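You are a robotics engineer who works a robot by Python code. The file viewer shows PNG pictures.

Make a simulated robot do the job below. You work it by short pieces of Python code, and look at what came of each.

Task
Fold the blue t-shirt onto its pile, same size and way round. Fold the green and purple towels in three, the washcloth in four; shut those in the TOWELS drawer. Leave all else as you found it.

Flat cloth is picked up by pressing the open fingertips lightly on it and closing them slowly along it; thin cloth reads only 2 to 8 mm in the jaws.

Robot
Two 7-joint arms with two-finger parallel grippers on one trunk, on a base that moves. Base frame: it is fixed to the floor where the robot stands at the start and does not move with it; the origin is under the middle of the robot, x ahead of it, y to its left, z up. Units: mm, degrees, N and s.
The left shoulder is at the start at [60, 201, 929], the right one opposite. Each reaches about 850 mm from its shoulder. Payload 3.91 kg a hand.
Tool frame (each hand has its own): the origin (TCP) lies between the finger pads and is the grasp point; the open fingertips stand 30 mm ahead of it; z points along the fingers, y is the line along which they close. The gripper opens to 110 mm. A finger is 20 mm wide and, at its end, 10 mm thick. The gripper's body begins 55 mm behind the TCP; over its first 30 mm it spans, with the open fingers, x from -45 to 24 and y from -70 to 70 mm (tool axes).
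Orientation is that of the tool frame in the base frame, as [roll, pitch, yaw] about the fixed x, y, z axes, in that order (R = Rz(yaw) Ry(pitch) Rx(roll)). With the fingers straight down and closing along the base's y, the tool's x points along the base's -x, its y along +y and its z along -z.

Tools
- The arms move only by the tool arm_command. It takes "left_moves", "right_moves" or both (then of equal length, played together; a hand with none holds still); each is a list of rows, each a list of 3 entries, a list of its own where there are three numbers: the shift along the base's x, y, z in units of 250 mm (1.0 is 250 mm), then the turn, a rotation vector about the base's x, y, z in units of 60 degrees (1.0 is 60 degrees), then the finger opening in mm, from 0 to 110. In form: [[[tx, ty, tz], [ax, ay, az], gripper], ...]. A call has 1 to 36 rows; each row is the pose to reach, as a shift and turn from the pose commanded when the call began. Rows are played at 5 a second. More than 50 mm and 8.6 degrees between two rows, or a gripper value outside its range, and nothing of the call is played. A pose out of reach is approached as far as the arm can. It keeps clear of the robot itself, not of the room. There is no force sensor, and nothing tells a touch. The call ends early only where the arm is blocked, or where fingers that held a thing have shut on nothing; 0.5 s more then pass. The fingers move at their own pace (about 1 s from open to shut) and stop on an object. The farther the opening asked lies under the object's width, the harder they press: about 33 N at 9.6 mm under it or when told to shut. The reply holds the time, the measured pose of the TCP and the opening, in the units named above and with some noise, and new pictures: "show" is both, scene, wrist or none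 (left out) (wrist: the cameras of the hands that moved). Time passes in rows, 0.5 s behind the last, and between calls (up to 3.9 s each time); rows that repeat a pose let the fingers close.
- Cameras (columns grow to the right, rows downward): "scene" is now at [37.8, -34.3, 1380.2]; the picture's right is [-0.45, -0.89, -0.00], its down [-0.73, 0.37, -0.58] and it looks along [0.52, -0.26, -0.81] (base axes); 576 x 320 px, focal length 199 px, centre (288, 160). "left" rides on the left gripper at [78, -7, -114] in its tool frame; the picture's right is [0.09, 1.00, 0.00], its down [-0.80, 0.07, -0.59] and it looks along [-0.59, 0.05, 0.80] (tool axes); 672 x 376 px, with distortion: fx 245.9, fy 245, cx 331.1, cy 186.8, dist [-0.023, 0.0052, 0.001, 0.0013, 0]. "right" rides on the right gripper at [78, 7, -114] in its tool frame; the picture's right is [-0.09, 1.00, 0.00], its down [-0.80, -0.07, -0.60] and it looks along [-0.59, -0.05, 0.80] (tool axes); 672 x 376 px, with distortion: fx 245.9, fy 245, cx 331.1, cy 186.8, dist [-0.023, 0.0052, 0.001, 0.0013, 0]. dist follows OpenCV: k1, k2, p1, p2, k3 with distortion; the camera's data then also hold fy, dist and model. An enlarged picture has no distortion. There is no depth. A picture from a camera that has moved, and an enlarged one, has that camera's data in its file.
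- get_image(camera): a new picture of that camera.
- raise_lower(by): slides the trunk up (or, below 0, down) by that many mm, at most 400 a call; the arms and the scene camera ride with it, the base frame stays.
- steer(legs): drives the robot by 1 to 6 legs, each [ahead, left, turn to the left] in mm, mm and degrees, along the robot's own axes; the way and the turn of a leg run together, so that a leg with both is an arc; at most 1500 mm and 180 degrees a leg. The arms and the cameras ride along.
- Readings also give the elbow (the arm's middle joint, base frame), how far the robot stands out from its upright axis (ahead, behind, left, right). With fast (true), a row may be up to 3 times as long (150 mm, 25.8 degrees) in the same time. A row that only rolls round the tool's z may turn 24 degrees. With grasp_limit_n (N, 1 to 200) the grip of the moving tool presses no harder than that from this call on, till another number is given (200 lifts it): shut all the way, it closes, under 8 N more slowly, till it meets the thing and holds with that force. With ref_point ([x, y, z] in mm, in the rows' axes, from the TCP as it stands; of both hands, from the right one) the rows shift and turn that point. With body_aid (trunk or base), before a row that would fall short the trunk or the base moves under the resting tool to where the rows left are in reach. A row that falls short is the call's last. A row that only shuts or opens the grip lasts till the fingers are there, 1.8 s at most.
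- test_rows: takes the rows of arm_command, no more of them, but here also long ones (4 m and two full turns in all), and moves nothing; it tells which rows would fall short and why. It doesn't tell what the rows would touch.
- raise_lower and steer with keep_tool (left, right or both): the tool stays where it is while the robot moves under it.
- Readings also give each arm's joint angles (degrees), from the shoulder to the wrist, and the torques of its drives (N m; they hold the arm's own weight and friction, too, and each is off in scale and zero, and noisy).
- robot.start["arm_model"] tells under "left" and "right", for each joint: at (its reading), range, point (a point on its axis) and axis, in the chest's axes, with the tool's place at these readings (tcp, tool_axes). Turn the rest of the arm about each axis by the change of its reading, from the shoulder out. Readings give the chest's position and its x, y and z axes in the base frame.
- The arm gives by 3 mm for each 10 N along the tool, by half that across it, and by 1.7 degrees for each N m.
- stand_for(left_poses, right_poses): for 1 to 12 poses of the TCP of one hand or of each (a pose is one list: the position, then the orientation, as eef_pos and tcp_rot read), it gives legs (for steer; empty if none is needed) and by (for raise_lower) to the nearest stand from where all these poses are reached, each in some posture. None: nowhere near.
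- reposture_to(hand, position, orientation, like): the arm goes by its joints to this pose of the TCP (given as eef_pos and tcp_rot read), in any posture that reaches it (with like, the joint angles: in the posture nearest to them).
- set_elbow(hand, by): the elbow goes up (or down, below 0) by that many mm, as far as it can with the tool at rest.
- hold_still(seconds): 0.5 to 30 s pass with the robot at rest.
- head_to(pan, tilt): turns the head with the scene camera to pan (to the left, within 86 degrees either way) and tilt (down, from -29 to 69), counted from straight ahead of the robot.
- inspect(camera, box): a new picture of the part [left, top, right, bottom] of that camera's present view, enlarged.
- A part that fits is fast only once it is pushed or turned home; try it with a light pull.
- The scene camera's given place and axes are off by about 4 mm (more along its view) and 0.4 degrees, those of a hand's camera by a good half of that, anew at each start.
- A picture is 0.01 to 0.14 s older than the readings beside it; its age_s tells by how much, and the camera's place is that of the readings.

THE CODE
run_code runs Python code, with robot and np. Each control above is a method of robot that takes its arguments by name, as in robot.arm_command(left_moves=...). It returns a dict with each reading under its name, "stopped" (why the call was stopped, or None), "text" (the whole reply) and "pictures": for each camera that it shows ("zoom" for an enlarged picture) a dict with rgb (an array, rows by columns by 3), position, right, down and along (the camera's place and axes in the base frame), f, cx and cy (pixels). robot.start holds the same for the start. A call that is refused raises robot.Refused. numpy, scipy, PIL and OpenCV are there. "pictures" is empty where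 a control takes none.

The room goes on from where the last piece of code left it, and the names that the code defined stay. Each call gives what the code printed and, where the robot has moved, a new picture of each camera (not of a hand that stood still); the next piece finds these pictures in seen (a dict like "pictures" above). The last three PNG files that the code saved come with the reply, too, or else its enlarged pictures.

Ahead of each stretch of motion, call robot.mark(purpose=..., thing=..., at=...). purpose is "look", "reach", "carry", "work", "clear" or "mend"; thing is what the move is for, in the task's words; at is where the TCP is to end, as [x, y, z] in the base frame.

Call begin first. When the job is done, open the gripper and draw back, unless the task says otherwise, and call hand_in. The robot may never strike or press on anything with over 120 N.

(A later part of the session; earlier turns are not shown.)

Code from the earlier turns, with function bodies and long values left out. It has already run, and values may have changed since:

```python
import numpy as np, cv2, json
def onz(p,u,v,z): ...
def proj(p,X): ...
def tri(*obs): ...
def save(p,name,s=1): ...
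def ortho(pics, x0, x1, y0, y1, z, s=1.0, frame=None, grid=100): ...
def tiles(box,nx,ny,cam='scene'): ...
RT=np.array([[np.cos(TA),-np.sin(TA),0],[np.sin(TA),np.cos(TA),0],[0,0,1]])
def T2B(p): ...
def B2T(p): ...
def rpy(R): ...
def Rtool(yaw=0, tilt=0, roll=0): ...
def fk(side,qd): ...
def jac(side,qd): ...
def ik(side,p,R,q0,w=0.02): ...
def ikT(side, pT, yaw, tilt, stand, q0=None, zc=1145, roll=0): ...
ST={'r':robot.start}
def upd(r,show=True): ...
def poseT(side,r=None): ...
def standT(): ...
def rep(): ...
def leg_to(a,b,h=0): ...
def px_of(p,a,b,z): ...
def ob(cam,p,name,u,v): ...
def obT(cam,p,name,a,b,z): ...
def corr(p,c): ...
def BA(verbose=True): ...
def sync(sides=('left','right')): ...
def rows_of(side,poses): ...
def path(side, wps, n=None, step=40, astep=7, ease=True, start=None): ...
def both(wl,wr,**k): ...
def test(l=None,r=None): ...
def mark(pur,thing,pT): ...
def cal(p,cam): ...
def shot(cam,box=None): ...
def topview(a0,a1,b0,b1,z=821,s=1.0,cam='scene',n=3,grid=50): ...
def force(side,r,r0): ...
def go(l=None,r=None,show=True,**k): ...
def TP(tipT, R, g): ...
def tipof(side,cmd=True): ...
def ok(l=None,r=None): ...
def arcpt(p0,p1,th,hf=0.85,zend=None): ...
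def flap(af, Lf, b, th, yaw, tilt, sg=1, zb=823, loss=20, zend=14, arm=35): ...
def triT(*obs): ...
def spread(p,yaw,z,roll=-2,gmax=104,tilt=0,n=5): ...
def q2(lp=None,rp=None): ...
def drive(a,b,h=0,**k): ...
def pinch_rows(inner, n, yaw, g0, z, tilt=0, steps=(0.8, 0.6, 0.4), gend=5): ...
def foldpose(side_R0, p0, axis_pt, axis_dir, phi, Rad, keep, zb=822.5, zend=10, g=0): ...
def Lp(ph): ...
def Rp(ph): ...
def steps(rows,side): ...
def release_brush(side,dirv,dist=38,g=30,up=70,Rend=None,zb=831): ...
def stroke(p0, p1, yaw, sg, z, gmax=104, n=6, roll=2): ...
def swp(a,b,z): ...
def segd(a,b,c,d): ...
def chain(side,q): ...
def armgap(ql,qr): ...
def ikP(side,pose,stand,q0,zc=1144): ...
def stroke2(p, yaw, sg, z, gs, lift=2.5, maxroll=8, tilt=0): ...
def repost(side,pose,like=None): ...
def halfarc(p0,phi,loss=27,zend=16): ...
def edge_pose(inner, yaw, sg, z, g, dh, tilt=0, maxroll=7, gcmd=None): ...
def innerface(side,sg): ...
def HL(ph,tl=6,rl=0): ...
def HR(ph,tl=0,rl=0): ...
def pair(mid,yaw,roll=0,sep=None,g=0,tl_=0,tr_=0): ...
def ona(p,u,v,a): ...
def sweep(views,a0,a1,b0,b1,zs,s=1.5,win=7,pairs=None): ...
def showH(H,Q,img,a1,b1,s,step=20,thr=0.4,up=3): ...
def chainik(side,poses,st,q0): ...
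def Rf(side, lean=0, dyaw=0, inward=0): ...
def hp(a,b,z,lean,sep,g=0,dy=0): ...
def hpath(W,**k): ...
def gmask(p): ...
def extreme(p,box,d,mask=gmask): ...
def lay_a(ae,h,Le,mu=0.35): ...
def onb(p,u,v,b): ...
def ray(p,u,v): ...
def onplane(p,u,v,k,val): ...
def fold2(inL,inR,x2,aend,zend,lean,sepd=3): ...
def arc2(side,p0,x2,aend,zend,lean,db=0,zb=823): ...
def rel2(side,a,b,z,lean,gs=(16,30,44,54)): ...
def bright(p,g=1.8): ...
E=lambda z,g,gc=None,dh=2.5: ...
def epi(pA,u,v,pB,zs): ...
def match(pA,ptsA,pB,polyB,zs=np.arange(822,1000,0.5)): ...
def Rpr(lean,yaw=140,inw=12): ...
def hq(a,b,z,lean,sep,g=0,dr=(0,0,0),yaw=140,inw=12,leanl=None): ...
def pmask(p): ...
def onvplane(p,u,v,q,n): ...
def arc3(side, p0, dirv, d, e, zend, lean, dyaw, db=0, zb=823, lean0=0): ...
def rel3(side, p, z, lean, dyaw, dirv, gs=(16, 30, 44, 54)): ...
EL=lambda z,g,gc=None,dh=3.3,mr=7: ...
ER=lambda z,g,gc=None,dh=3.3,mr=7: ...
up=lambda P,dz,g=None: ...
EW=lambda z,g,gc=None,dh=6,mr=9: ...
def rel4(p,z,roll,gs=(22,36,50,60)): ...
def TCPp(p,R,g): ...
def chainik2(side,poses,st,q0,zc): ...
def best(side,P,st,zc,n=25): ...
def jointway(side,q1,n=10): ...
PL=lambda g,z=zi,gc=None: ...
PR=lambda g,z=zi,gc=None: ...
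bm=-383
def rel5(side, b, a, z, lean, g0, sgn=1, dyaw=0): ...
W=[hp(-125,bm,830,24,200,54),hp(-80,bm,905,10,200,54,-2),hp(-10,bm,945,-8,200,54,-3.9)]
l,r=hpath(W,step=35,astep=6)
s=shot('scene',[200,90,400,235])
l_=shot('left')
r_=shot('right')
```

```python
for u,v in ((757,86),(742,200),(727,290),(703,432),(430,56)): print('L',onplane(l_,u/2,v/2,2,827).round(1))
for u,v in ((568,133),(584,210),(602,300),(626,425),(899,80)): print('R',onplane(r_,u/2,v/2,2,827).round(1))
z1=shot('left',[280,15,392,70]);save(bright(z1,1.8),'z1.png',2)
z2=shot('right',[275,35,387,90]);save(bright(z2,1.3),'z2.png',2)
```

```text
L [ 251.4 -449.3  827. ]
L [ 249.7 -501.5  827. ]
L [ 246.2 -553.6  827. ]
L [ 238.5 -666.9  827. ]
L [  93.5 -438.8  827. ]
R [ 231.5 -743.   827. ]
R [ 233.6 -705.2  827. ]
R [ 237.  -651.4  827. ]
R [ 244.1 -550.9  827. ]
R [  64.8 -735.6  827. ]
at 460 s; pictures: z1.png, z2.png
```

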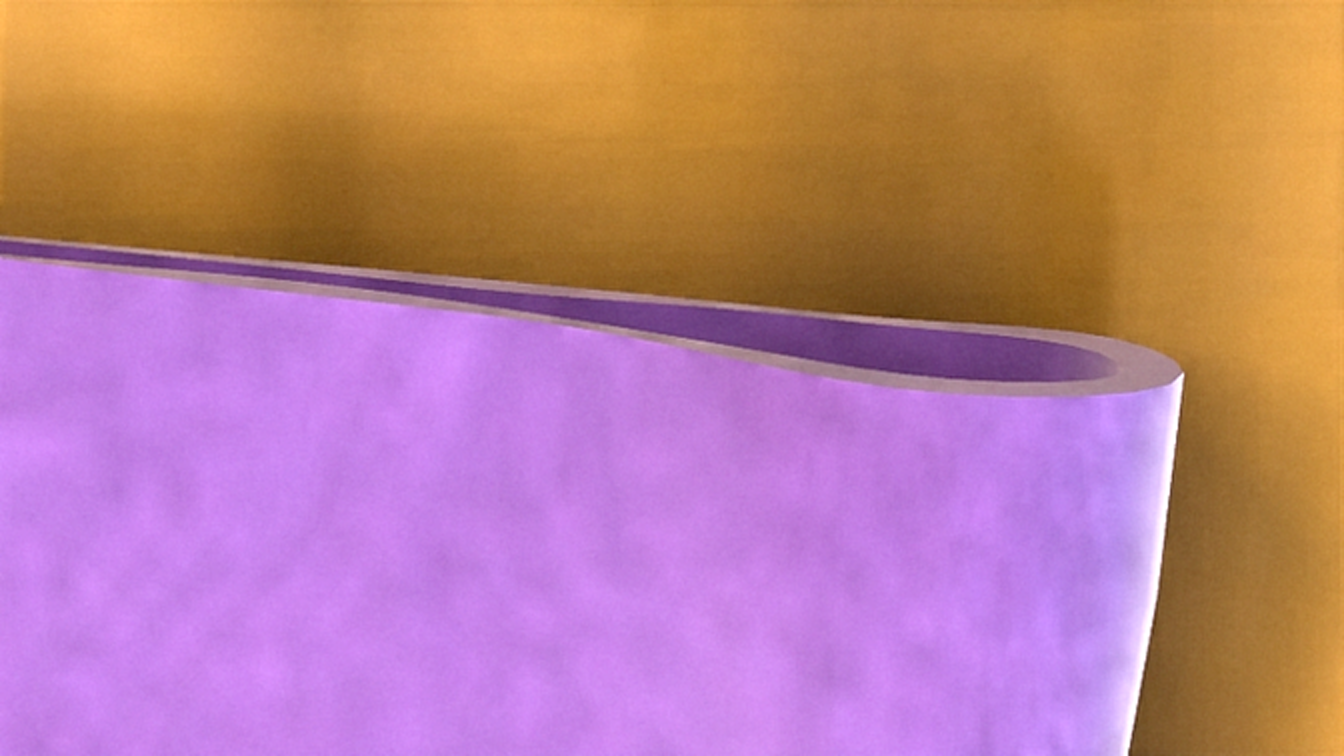

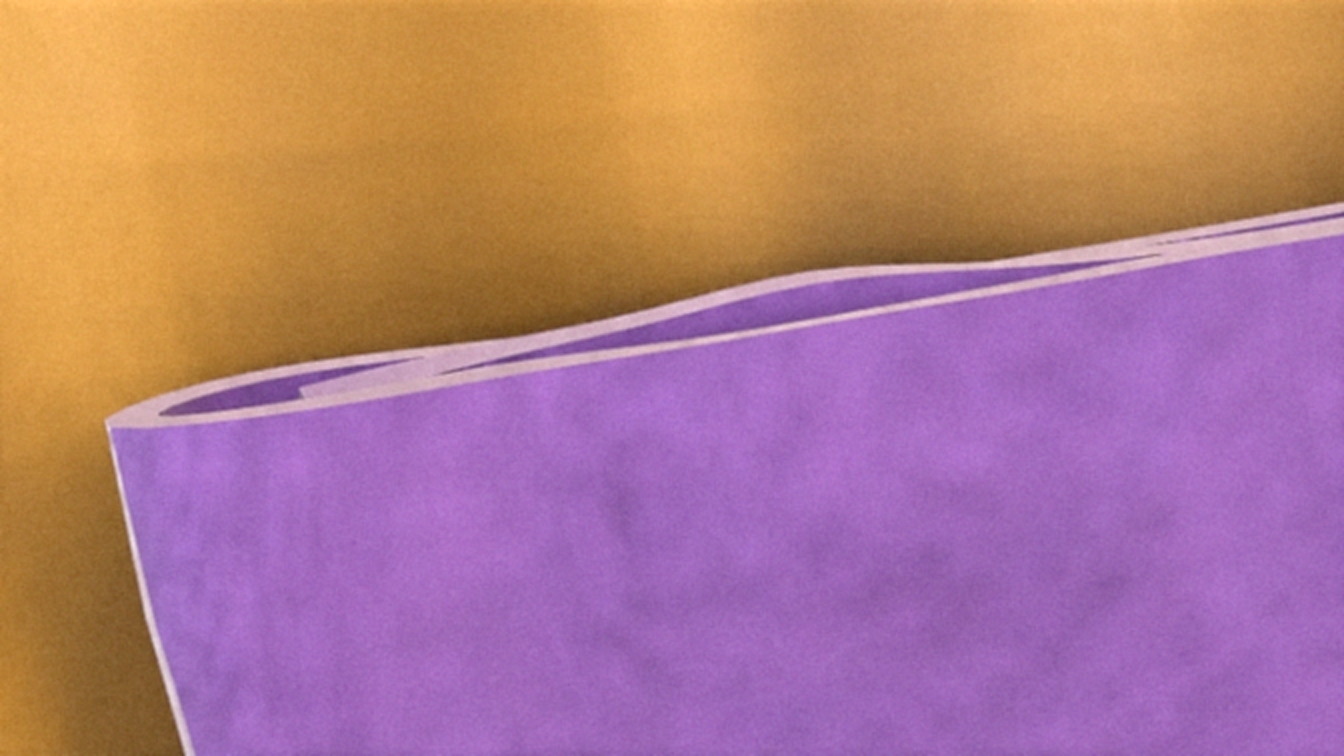

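```python
iL=(202.8,-494);iR=(187.2,-691);zi=827.5;dy=-4.5
PL=lambda g,z=zi,gc=None,dh=6.5:edge_pose(iL,-90+dy,-1,z,g,dh,0,12,gc)
PR=lambda g,z=zi,gc=None,dh=6.5:edge_pose(iR,90+dy,+1,z,g,dh,0,12,gc)
for P in (PL(54,dh=7.5),PR(54,dh=7.5)):
    Rt=RT.T@P[1];t=P[0]+30*Rt[:,2];print((t+27*Rt[:,1]).round(1),(t-27*Rt[:,1]).round(1),Rt[:,2].round(2))
l,r=both([PL(54,850,dh=7.5)],[PR(54,850,dh=7.5)],step=35)
l+=[PL(54,z,dh=7.5) for z in (838,831,zi)];r+=[PR(54,z,dh=7.5) for z in (838,831,zi)]
print(len(l),ok(l,r),ok([PL(30),PL(12)],[PR(30),PR(12)]))
mark('reach','purple towel',PL(54)[0])
go(l,r)
print(innerface('left',-1),innerface('right',1),innerface('left',1),innerface('right',-1))
for sd in ('left','right'): print(B2T(ST['r'][sd+'_elbow']).round())
z1=shot('left',[230,40,470,215]);save(z1,'z1.png',1)
z2=shot('right',[200,40,440,215]);save(z2,'z2.png',1)
```

```text
[ 256.1 -498.2  820. ] [ 202.8 -494.   827.5] [-0.14  0.01 -0.99]
[ 187.2 -691.   827.5] [ 240.5 -695.2  820. ] [-0.14  0.01 -0.99]
every row is in reach
every row is in reach
6 True True
t 461.5 stopped None stand [-382.9 -598.3   -0.5] chest z 1142.7 travel [-588.0, 2.0]
  left [ 233.6 -496.3  855.2] z [-0.14  0.01 -0.99] y [ 0.99 -0.08 -0.14] grip 55.2 q [-24.0, 86.0, -49.7, 48.0, 34.1, 68.7, -98.4] tq [-5.9, -18.61, -1.85, -3.5, -0.11, -0.18, -0.07]
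  right [ 217.5 -693.   854.9] z [-0.14  0.01 -0.99] y [-0.99  0.08  0.14] grip 54.0 q [-9.8, 76.0, -5.9, 53.4, -13.8, 62.3, -68.8] tq [-5.42, -15.76, 1.57, -4.54, 0.04, -0.04, -0.05]
  err [-0.   0.2  1.7] [-0.5  0.4  1.4]
[ 202.16569885 -493.78389907  829.33317492] [ 186.68498752 -690.57978442  829.00362353] [ 256.65134541 -498.18116166  821.65083145] [ 239.98146176 -694.77430791  821.39495701]
[ -12. -519. 1212.]
[   1. -776. 1239.]
at 461 s; pictures: scene, right, left, z1.png, z2.png
```

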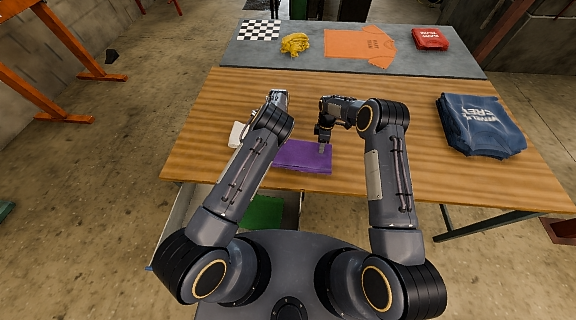

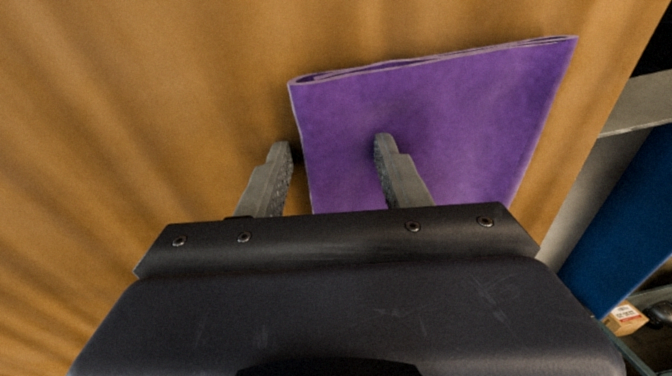

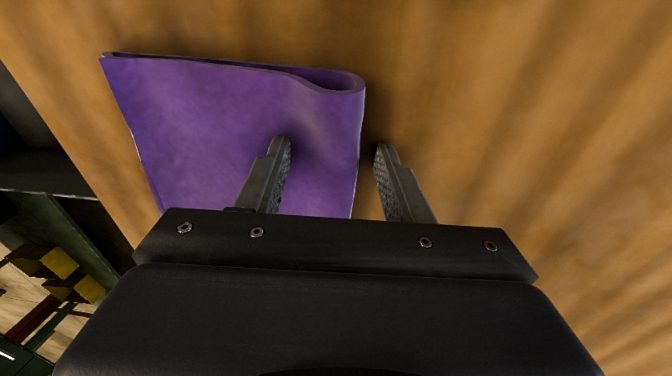

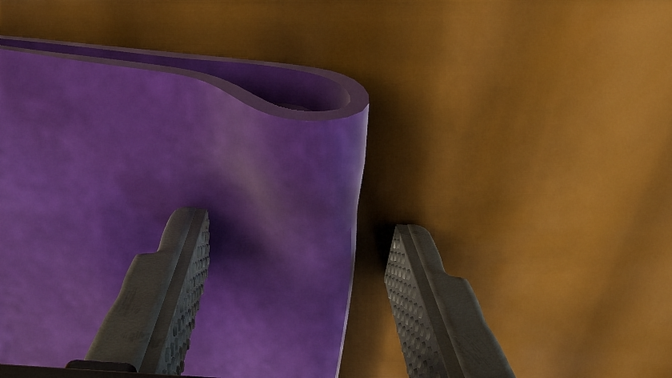

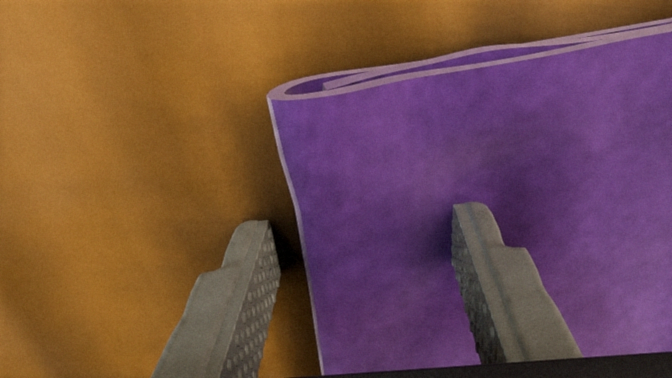

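```python
mark('reach','purple towel',PL(12)[0])
seq=[(49,None,0),(44,None,0),(39,None,0),(34,None,0),(29,None,0),(24,None,0.5),(20,None,0.5),(16,None,0.5),(13,12,0.5),(12,0,0.5)]
go([PL(g,zi+dz,gc) for g,gc,dz in seq],[PR(g,zi+dz,gc) for g,gc,dz in seq])
z1=shot('left',[230,40,470,215]);save(z1,'z1.png',1)
z2=shot('right',[200,40,440,215]);save(z2,'z2.png',1)
```

```text
t 464.8 stopped None stand [-382.9 -598.3   -0.5] chest z 1142.6 travel [-588.0, 2.0]
  left [ 215.  -495.2  858.5] z [-0.21  0.01 -0.98] y [ 0.97 -0.08 -0.21] grip 10.6 q [-24.5, 85.2, -49.0, 49.8, 33.0, 71.8, -98.7] tq [-5.25, -17.16, -1.66, -2.4, -0.25, -0.15, -0.06]
  right [ 199.5 -691.7  857.4] z [-0.21  0.01 -0.98] y [-0.98  0.08  0.21] grip 10.2 q [-9.7, 75.3, -5.3, 55.0, -13.2, 65.2, -68.9] tq [-5.45, -15.54, 1.25, -3.72, -0.06, 0.31, 0.04]
  err [ 0.2 -0.2  2.4] [0.2 0.2 1.3]
at 465 s; pictures: scene, right, left, z1.png, z2.png
```

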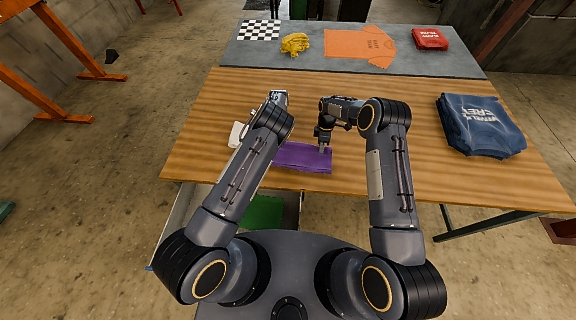

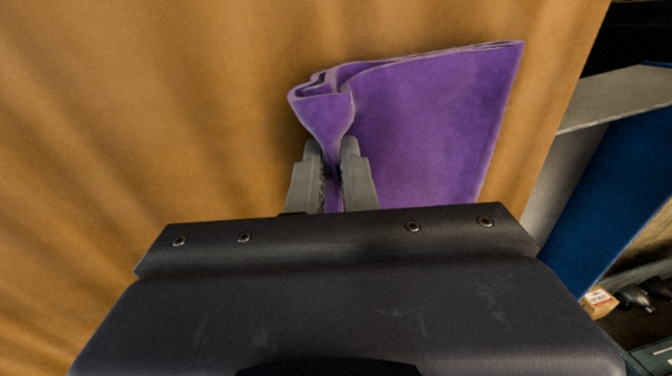

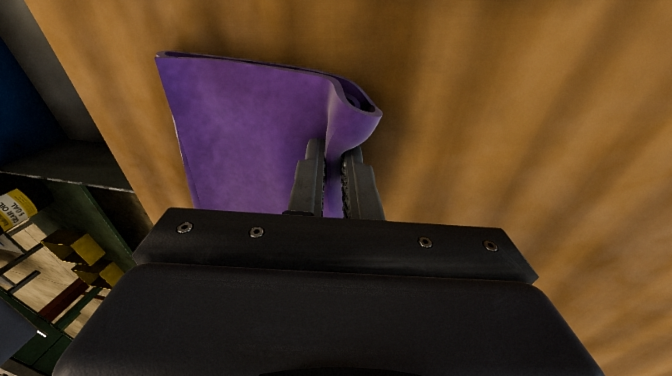

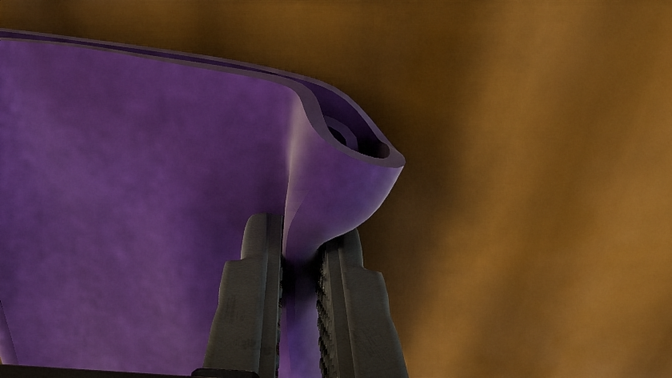

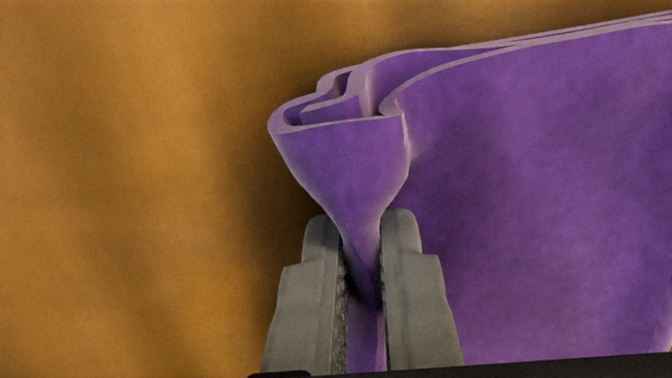

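```python
tl,tr=tipof('left'),tipof('right');print(tl,tr,np.linalg.norm(tl-tr))
am,bm2=(tl+tr)[:2]/2;sep=197.5
W=[hp(am-1,bm2,850,-12,sep,0,-4.5),hp(am-15,bm2,900,-11,sep,0,-4),hp(am-50,bm2-2,960,-10,sep,0,-2.5),hp(am-110,-598,1005,-10,sep,0,-0.5)]
l,r=hpath(W,step=24)
print(len(l),ok(l,r))
mark('carry','purple towel',W[-1][0][0])
go(l,r)
for sd in ('left','right'): print(B2T(ST['r'][sd+'_elbow']).round())
z1=shot('left',[250,15,420,150]);save(bright(z1,1.5),'z1.png',1)
z2=shot('right',[250,15,420,150]);save(z2,'z2.png',1)
s=shot('scene',[220,90,390,200]);save(s,'s.png',2)
```

```text
[ 208.65079379 -494.46046746  826.75252986] [ 193.05079379 -691.46046746  826.75252986] 197.6166996991904
every row is in reach
10 True
t 467.3 stopped None stand [-382.9 -598.3   -0.5] chest z 1142.9 travel [-588.0, 2.0]
  left [  96.4 -499.3 1034.7] z [-0.17 -0.   -0.99] y [ 0.99 -0.01 -0.17] grip 9.9 q [-50.6, 57.4, -59.0, 87.4, 29.0, 70.6, -99.2] tq [-3.82, -13.68, -2.59, -4.04, -0.23, 0.12, 0.01]
  right [  95.  -697.  1034.7] z [-0.17  0.   -0.98] y [-0.98  0.01  0.17] grip 9.9 q [-18.8, 42.1, -3.9, 87.3, -14.7, 66.7, -64.6] tq [-4.22, -12.65, 2.39, -5.3, -0.11, 0.27, -0.1]
  err [-0.5 -0.   0.2] [-0.2 -0.2  0.2]
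[-140. -541. 1390.]
[-108. -817. 1404.]
at 468 s; pictures: scene, right, left, z1.png, z2.png, s.png
```

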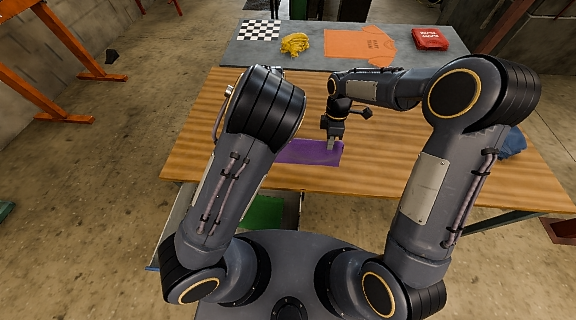

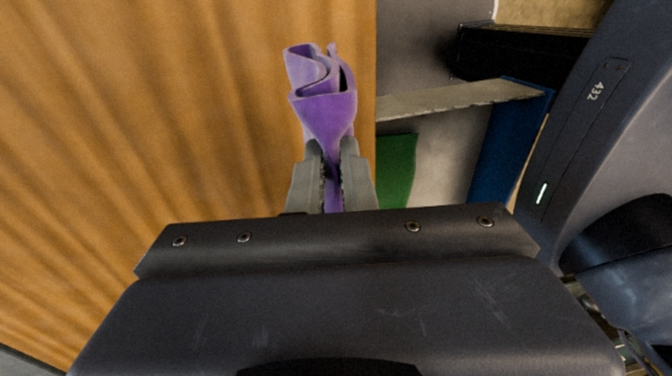

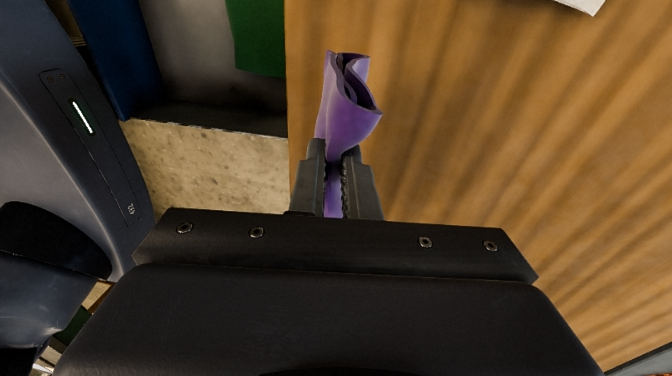

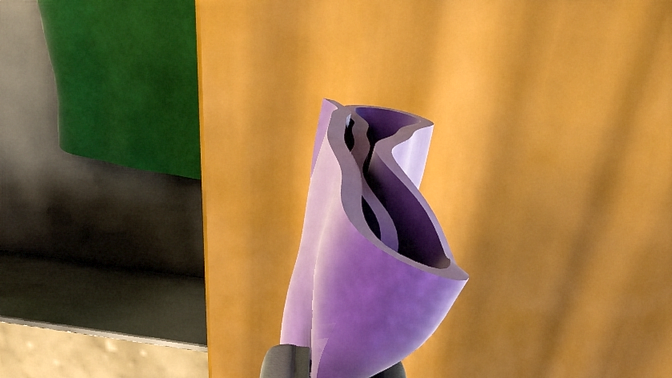

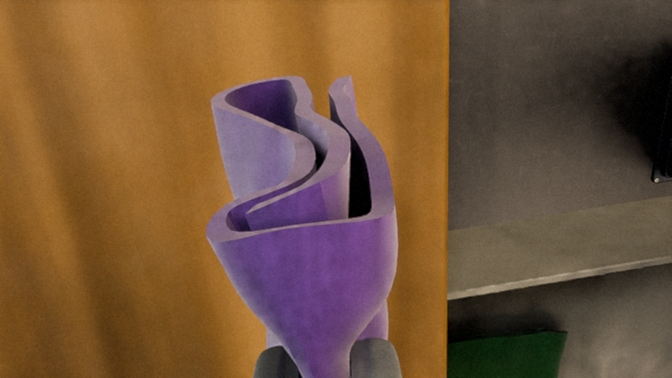

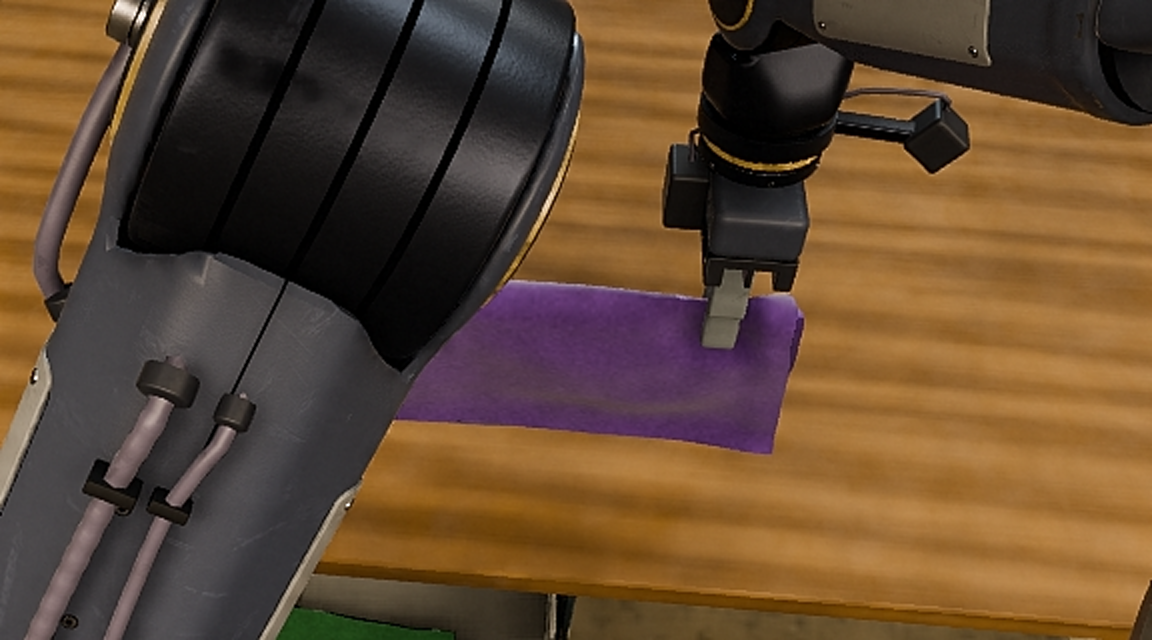

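```python
print('tips',tipof('left'),tipof('right'))
print('hem L',onplane(z1,325,99,1,-452).round(1),'loop L',onplane(z1,375,108,1,-452).round(1),'hem R',onplane(z2,350,77,1,-744).round(1),'loop R',onplane(z2,260,80,1,-744).round(1))
print('scene hem',onplane(s,772/2,452/2,0,65).round(1),onplane(s,500/2,426/2,0,65).round(1))
mark('carry','purple towel',(-195,-311,1035))
drive(-670,-410,0)
print('tips',tipof('left'),tipof('right'))
```

```text
tips [  91.71253917 -499.2537601  1005.        ] [  89.98904841 -696.7462399  1005.        ]
hem L [  70.1 -452.   899.9] loop L [  87.7 -452.   907.9] hem R [  44.4 -744.   835.2] loop R [  78.6 -744.   801. ]
scene hem [  65.  -752.6  901.6] [  65.  -567.1  908.5]
t 471.1 stopped None stand [-662.6 -408.7    0.1] chest z 1142.9 travel [-587.0, 3.0]
  left [-186.6 -305.  1034.6] z [-0.17 -0.   -0.98] y [ 0.98 -0.   -0.17] grip 9.9 q [-50.6, 57.4, -59.0, 87.4, 29.0, 70.7, -98.9] tq [-4.02, -14.04, -2.89, -4.72, -0.2, 0.07, -0.01]
  right [-187.  -502.5 1035. ] z [-0.17  0.   -0.98] y [-0.98  0.    0.17] grip 9.8 q [-18.8, 42.0, -3.9, 87.4, -14.7, 66.7, -64.6] tq [-4.69, -12.54, 1.97, -5.47, -0.09, 0.21, -0.06]
tips [-191.79447763 -305.08352778 1005.0559474 ] [-192.24813779 -502.46711422 1005.45581241]
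at 471 s; pictures: scene, right, left
```

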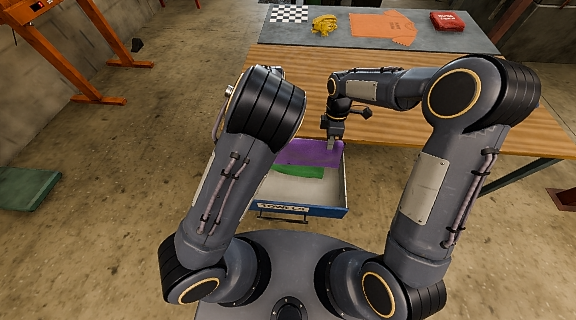

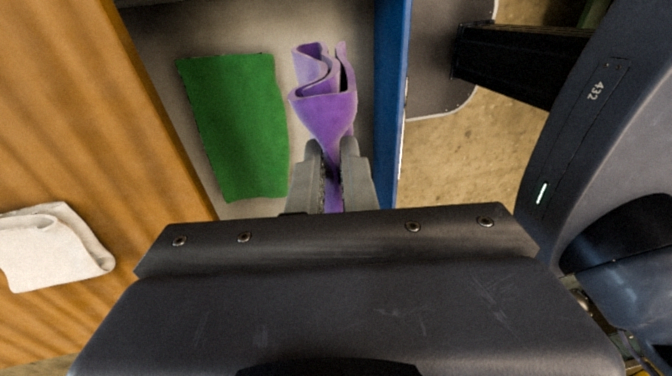

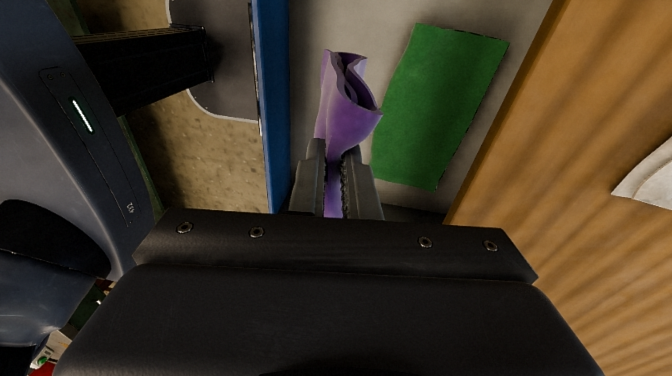

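```python
bm=-410
W=[hp(-240,bm,915,-10,sep),hp(-280,bm,835,-11,sep),hp(-283,bm,803,-12,sep),hp(-268,bm,780,-14,sep),hp(-236,bm,750,-19,sep),hp(-204,bm,722,-24,sep)]
l,r=hpath(W,step=22);print(len(l),ok(l,r))
mark('carry','purple towel',W[-1][0][0])
go(l,r)
for sd in ('left','right'): print(B2T(ST['r'][sd+'_elbow']).round())
z1=shot('left',[200,15,440,200]);save(bright(z1,1.5),'z1.png',1)
z2=shot('right',[230,15,470,200]);save(z2,'z2.png',1)
```

```text
every row is in reach
16 True
t 476.6 stopped None stand [-662.7 -408.7    0.1] chest z 1143.3 travel [-587.0, 3.0]
  left [-192.  -310.8  749.7] z [-0.4  -0.   -0.91] y [ 0.91  0.   -0.4 ] grip 9.7 q [-27.4, 92.8, -44.0, 66.9, 38.2, 62.3, -99.5] tq [-6.34, -19.08, -2.33, -1.69, -0.24, 0.38, -0.12]
  right [-192.1 -508.2  748.9] z [-0.4  -0.   -0.91] y [-0.91  0.    0.4 ] grip 9.7 q [-4.1, 82.6, -2.5, 67.4, -17.4, 57.0, -69.4] tq [-5.73, -16.61, 1.71, -2.5, 0.0, 0.52, 0.03]
  err [-0.2  0.4  0.3] [-0.3  0.6 -0.5]
[-303. -355. 1181.]
[-268. -599. 1193.]
at 477 s; pictures: scene, right, left, z1.png, z2.png
```

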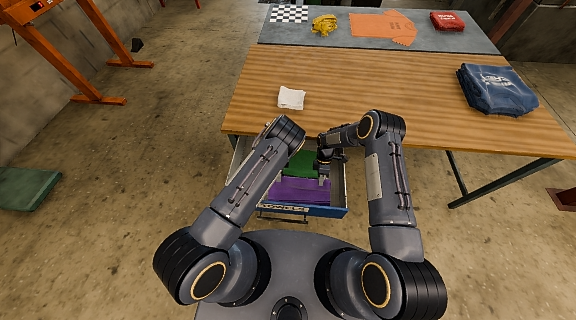

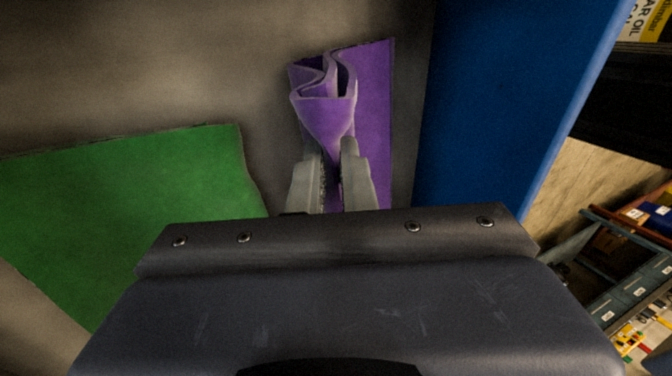

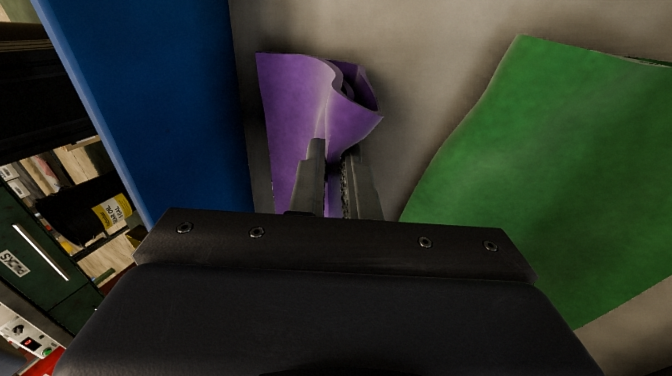

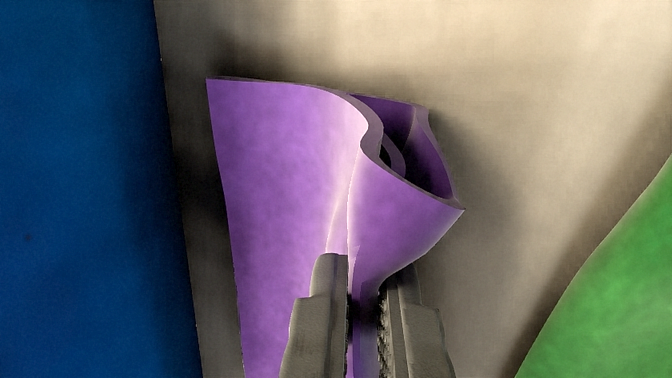

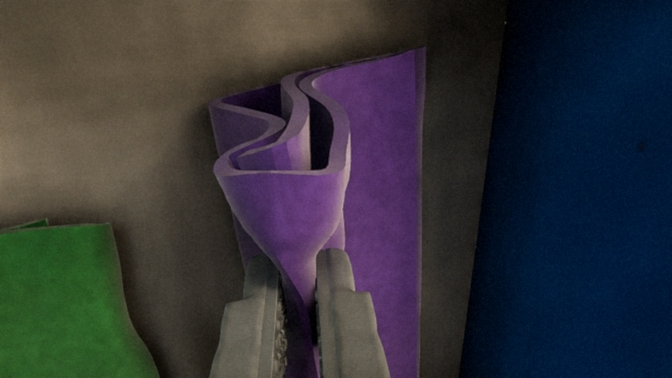

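```python
print('near',onplane(z1,206,79,2,674).round(1),onplane(z2,425,47,2,672).round(1),'bulge',onplane(z1,425,108,2,672).round(1),onplane(z2,210,103,2,672).round(1))
W=[hp(-186,bm,708,-27,sep),hp(-172,bm,696,-29,sep)]
l,r=hpath(W,step=12)
mark('carry','purple towel',W[-1][0][0])
go(l,r)
z1=shot('left',[180,15,420,200]);save(bright(z1,1.5),'z1.png',1)
z2=shot('right',[250,15,490,200]);save(z2,'z2.png',1)
```

```text
near [-298.7 -268.1  674. ] [-286.2 -565.3  672. ] bulge [-205.4 -264.9  672. ] [-197.5 -559.   672. ]
t 478.5 stopped None stand [-662.7 -408.7    0.1] chest z 1143.3 travel [-587.0, 3.0]
  left [-157.2 -311.2  722.2] z [-0.48 -0.   -0.87] y [ 0.87  0.   -0.48] grip 9.7 q [-18.3, 101.5, -45.0, 44.0, 34.9, 75.9, -92.7] tq [-6.21, -20.3, -2.09, -2.9, -0.27, 0.54, -0.08]
  right [-157.7 -508.2  722. ] z [-0.48  0.   -0.88] y [-0.88  0.    0.48] grip 9.5 q [-1.6, 93.9, -1.4, 45.2, -16.1, 72.0, -73.9] tq [-6.44, -17.62, 1.73, -3.29, 0.1, 0.64, 0.05]
  err [ 0.3  0.1 -0. ] [-0.2  0.5 -0.2]
at 479 s; pictures: scene, right, left, z1.png, z2.png
```

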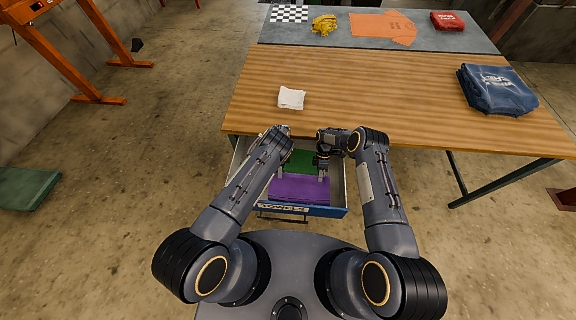

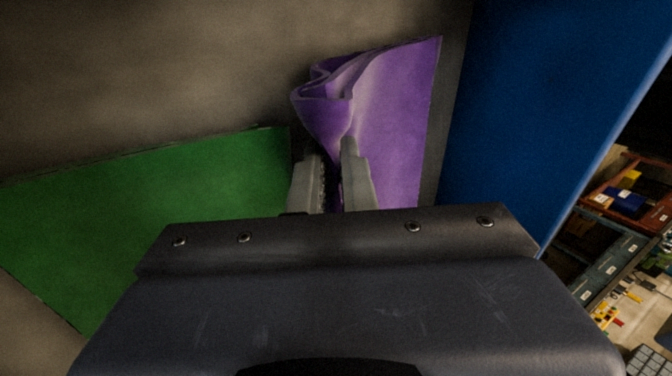

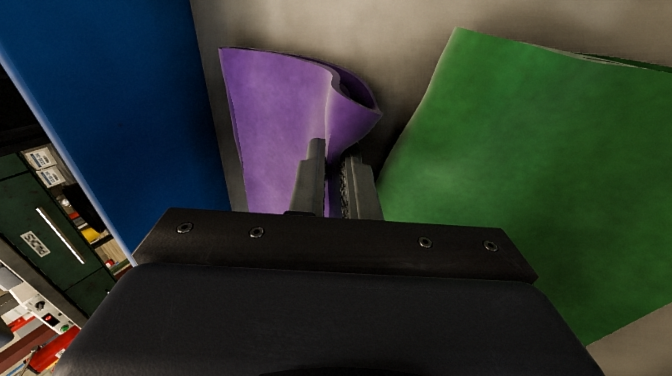

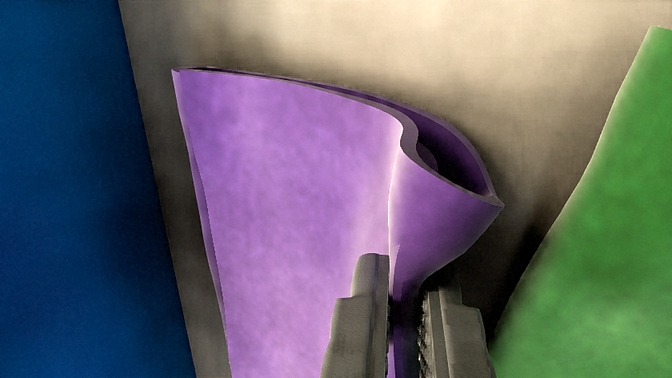

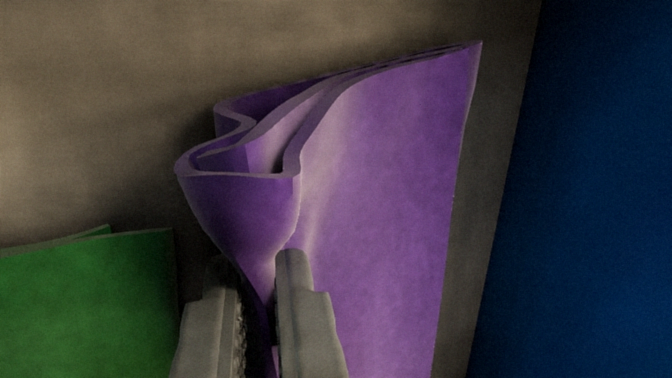

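```python
print('near',onplane(z1,173,70,2,671).round(1),onplane(z2,482,41,2,671).round(1))
W=[hp(-175,bm,688,-30,sep),hp(-180,bm,681,-30,sep),hp(-189,bm,679,-30,sep),hp(-197,bm,679,-30,sep)]
mark('carry','purple towel',W[-1][0][0])
go([w[0] for w in W],[w[1] for w in W])
z1=shot('left',[180,15,420,200]);save(bright(z1,1.5),'z1.png',1)
z2=shot('right',[250,15,490,200]);save(z2,'z2.png',1)
```

```text
near [-295.4 -267.2  671. ] [-292.2 -563.2  671. ]
t 479.8 stopped None stand [-662.6 -408.7    0.1] chest z 1143.3 travel [-587.0, 3.0]
  left [-181.9 -311.1  706. ] z [-0.5  -0.   -0.87] y [ 0.87 -0.   -0.5 ] grip 9.7 q [-19.5, 101.8, -43.4, 49.3, 35.1, 71.9, -94.1] tq [-5.94, -18.37, -1.76, -2.47, -0.28, 0.58, 0.08]
  right [-182.7 -508.2  705.5] z [-0.5   0.   -0.87] y [-0.87  0.    0.5 ] grip 9.5 q [-1.2, 94.1, -1.7, 50.1, -16.3, 68.2, -73.0] tq [-5.93, -16.43, 1.67, -3.22, 0.1, 0.8, 0.01]
  err [0.1 0.1 1. ] [-0.7  0.6  0.5]
at 480 s; pictures: scene, right, left, z1.png, z2.png
```

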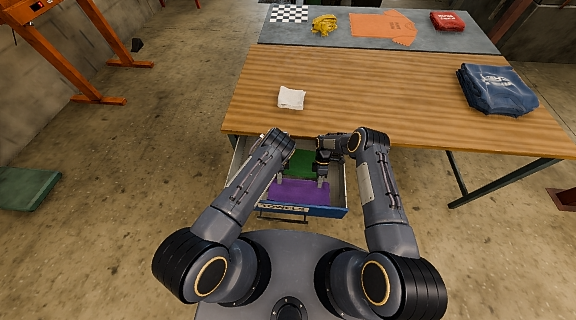

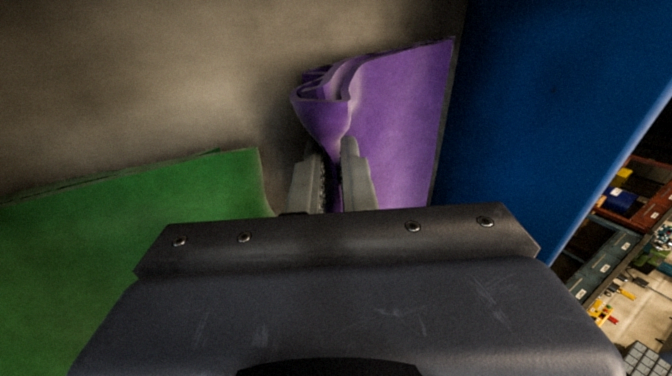

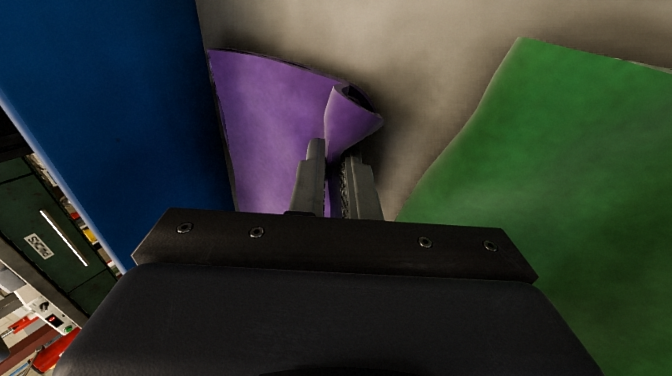

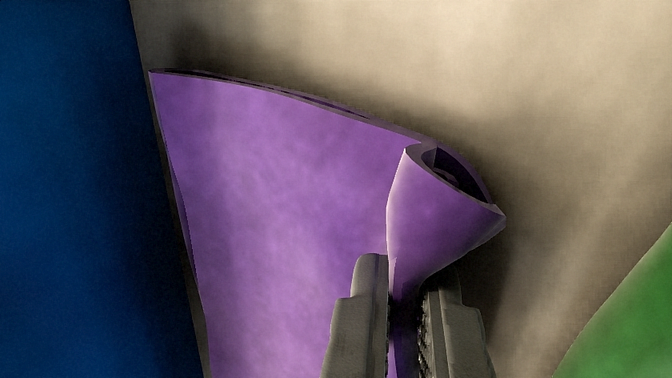

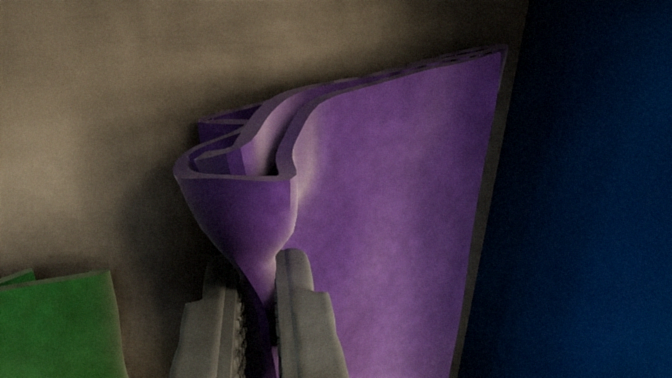

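```python
def rel6(side,b,a,z,lean,g0,sgn,seq,dyaw=0,gs=((20,1),(34,2),(46,2),(52,2))):
    def Y(R):
        Rt=RT.T@R;return Rt[:,1]*np.sign(Rt[0,1])*sgn
    R=Rf(side,lean,dyaw);low=np.array([a,b,z])-Y(R)*g0/2;d=np.array([-sgn,0,0.])
    rows=[TP(low+Y(R)*g/2+[0,0,dz],R,g) for g,dz in gs];g=gs[-1][0]
    for da,dz,ln in seq:
        R=Rf(side,ln,dyaw);rows.append(TP(low+Y(R)*g/2+d*da+[0,0,dz],R,g))
    return rows
sq=((10,5,-29),(22,14,-27),(34,28,-24),(42,50,-21),(44,76,-18))
l=rel6('left',bm+sep/2,-197,679.5,-30,9.6,-1,sq);r=rel6('right',bm-sep/2,-197,679.5,-30,9.6,-1,sq)
print(ok(l,r))
mark('clear','purple towel',l[-1][0])
go(l,r)
a_=topview(-350,-100,-620,-200,z=675,s=1.6,cam='left');save(a_,'a.png',1)
b_=topview(-350,-100,-620,-200,z=675,s=1.6,cam='right');save(b_,'b.png',1)
s=shot('scene',[245,145,355,215]);save(s,'s.png',2)
```

```text
every row is in reach
True
t 482.4 stopped None stand [-662.7 -408.7    0.1] chest z 1142.9 travel [-587.0, 3.0]
  left [-164.9 -310.9  790.2] z [-0.31 -0.   -0.95] y [ 0.95  0.   -0.31] grip 51.7 q [-30.1, 87.5, -46.1, 69.7, 38.8, 60.5, -100.4] tq [-5.95, -18.17, -2.03, -2.61, -0.22, 0.25, 0.01]
  right [-164.9 -508.5  789.4] z [-0.31  0.01 -0.95] y [-0.95  0.    0.31] grip 51.9 q [-5.6, 76.3, -2.3, 70.4, -18.4, 54.9, -68.3] tq [-5.95, -16.01, 2.3, -3.48, 0.15, 0.37, 0.01]
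  err [-0.6  0.3  0.5] [-0.6  0.3 -0.3]
at 482 s; pictures: scene, right, left, a.png, b.png, s.png
```

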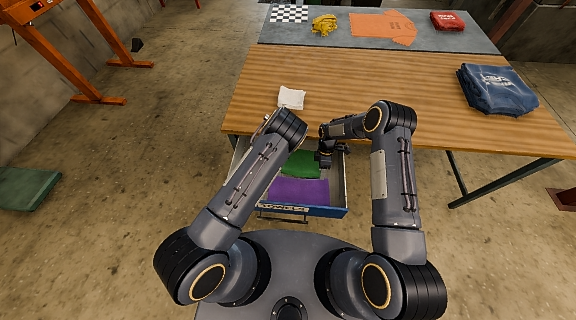

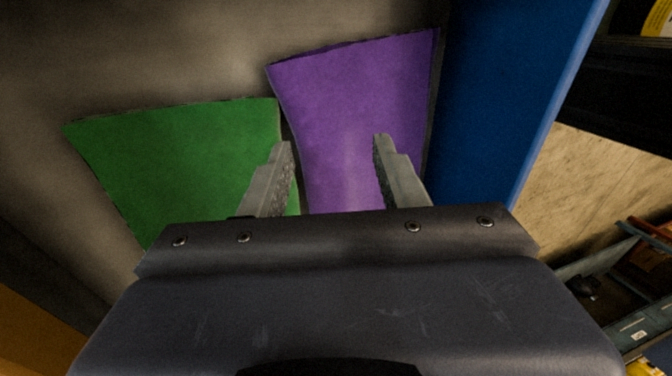

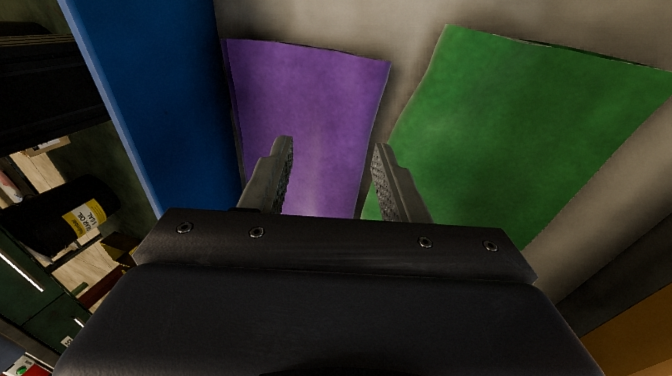

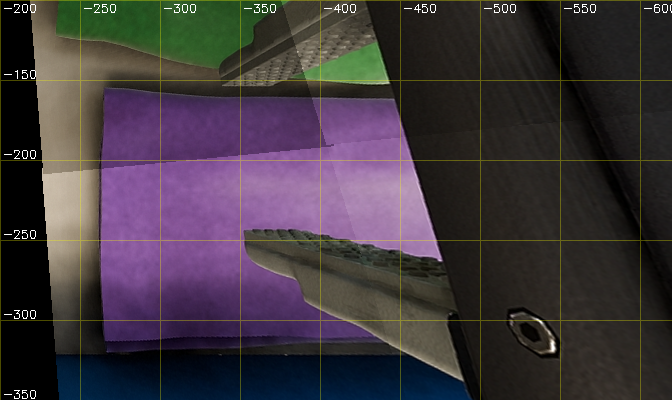

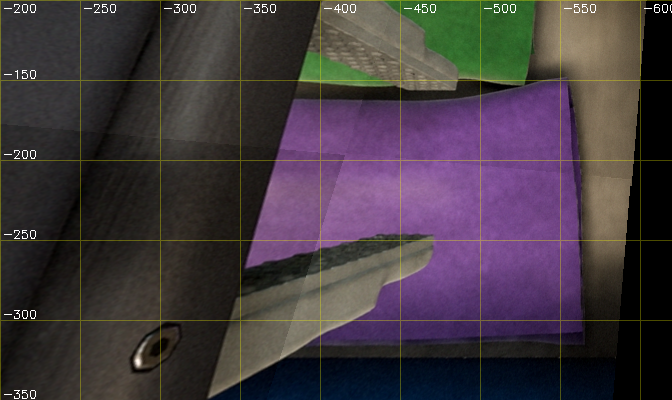

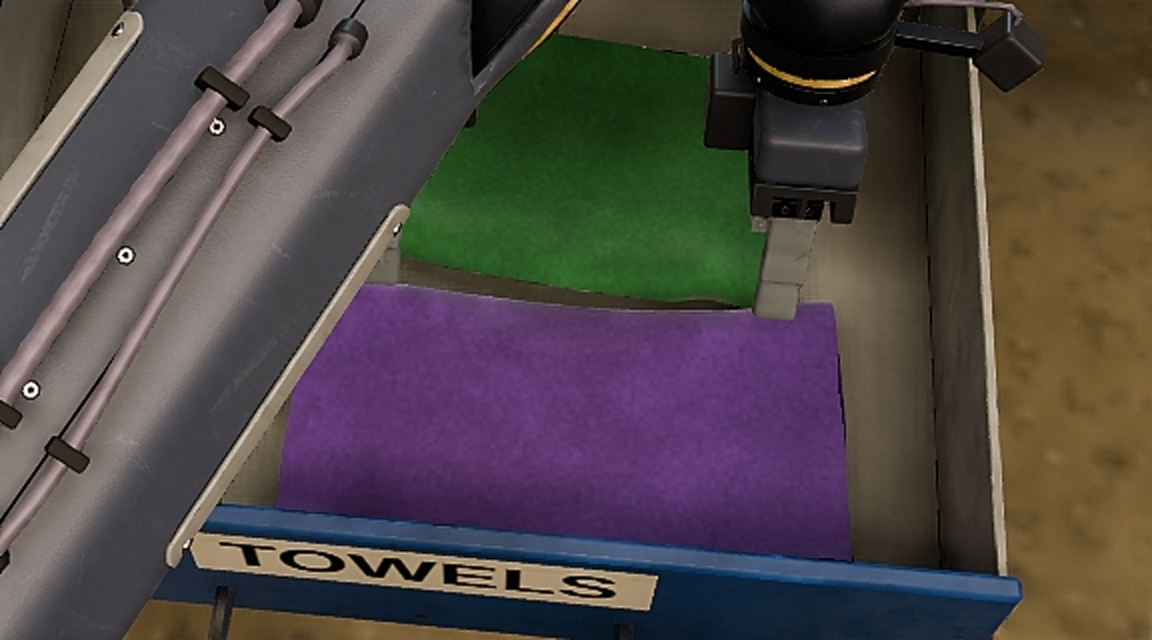

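```python
Rw=Rtool(0,0,0)
wl=[TP((-160,-300,850),Rf('left',-8,25),56),TP((-110,-280,930),Rf('left',-2,65),58),TP((-50,-262,960),edge_pose((0,0),0,-1,0,58,8,0,12)[1],58)]
wr=[TP((-190,-520,850),Rf('right',-10),52),TP((-240,-600,950),Rf('right',-3),52),TP((-270,-690,990),Rf('right',0),52)]
l,r=both(wl,wr,step=35,astep=7.5);print(len(l),ok(l,r))
mark('clear','purple towel',wl[-1][0])
go(l,r)
for sd in ('left','right'): print(B2T(ST['r'][sd+'_elbow']).round())
s=shot('scene',[255,75,335,120]);save(s,'s.png',2)
```

```text
every row is in reach
14 True
t 486.2 stopped None stand [-662.7 -408.7    0.1] chest z 1143.2 travel [-587.0, 3.0]
  left [ -50.4 -258.6  989.4] z [ 0.   -0.14 -0.99] y [-0.    0.99 -0.14] grip 57.5 q [-32.4, 73.2, -68.3, 63.6, 53.8, 73.9, -23.0] tq [-6.35, -18.15, -3.56, -3.87, 0.02, -0.04, -0.09]
  right [-270.1 -689.  1020.1] z [ 0.  0. -1.] y [-1.  0. -0.] grip 51.9 q [0.5, 18.5, -9.3, 115.2, -23.7, 45.4, -82.4] tq [-3.33, -7.88, 2.2, -4.6, -0.01, 0.07, 0.05]
  err [-0.4 -0.7 -0.3] [-0.1  1.   0.1]
[-330. -334. 1295.]
[-495. -718. 1444.]
at 486 s; pictures: scene, right, left, s.png
```

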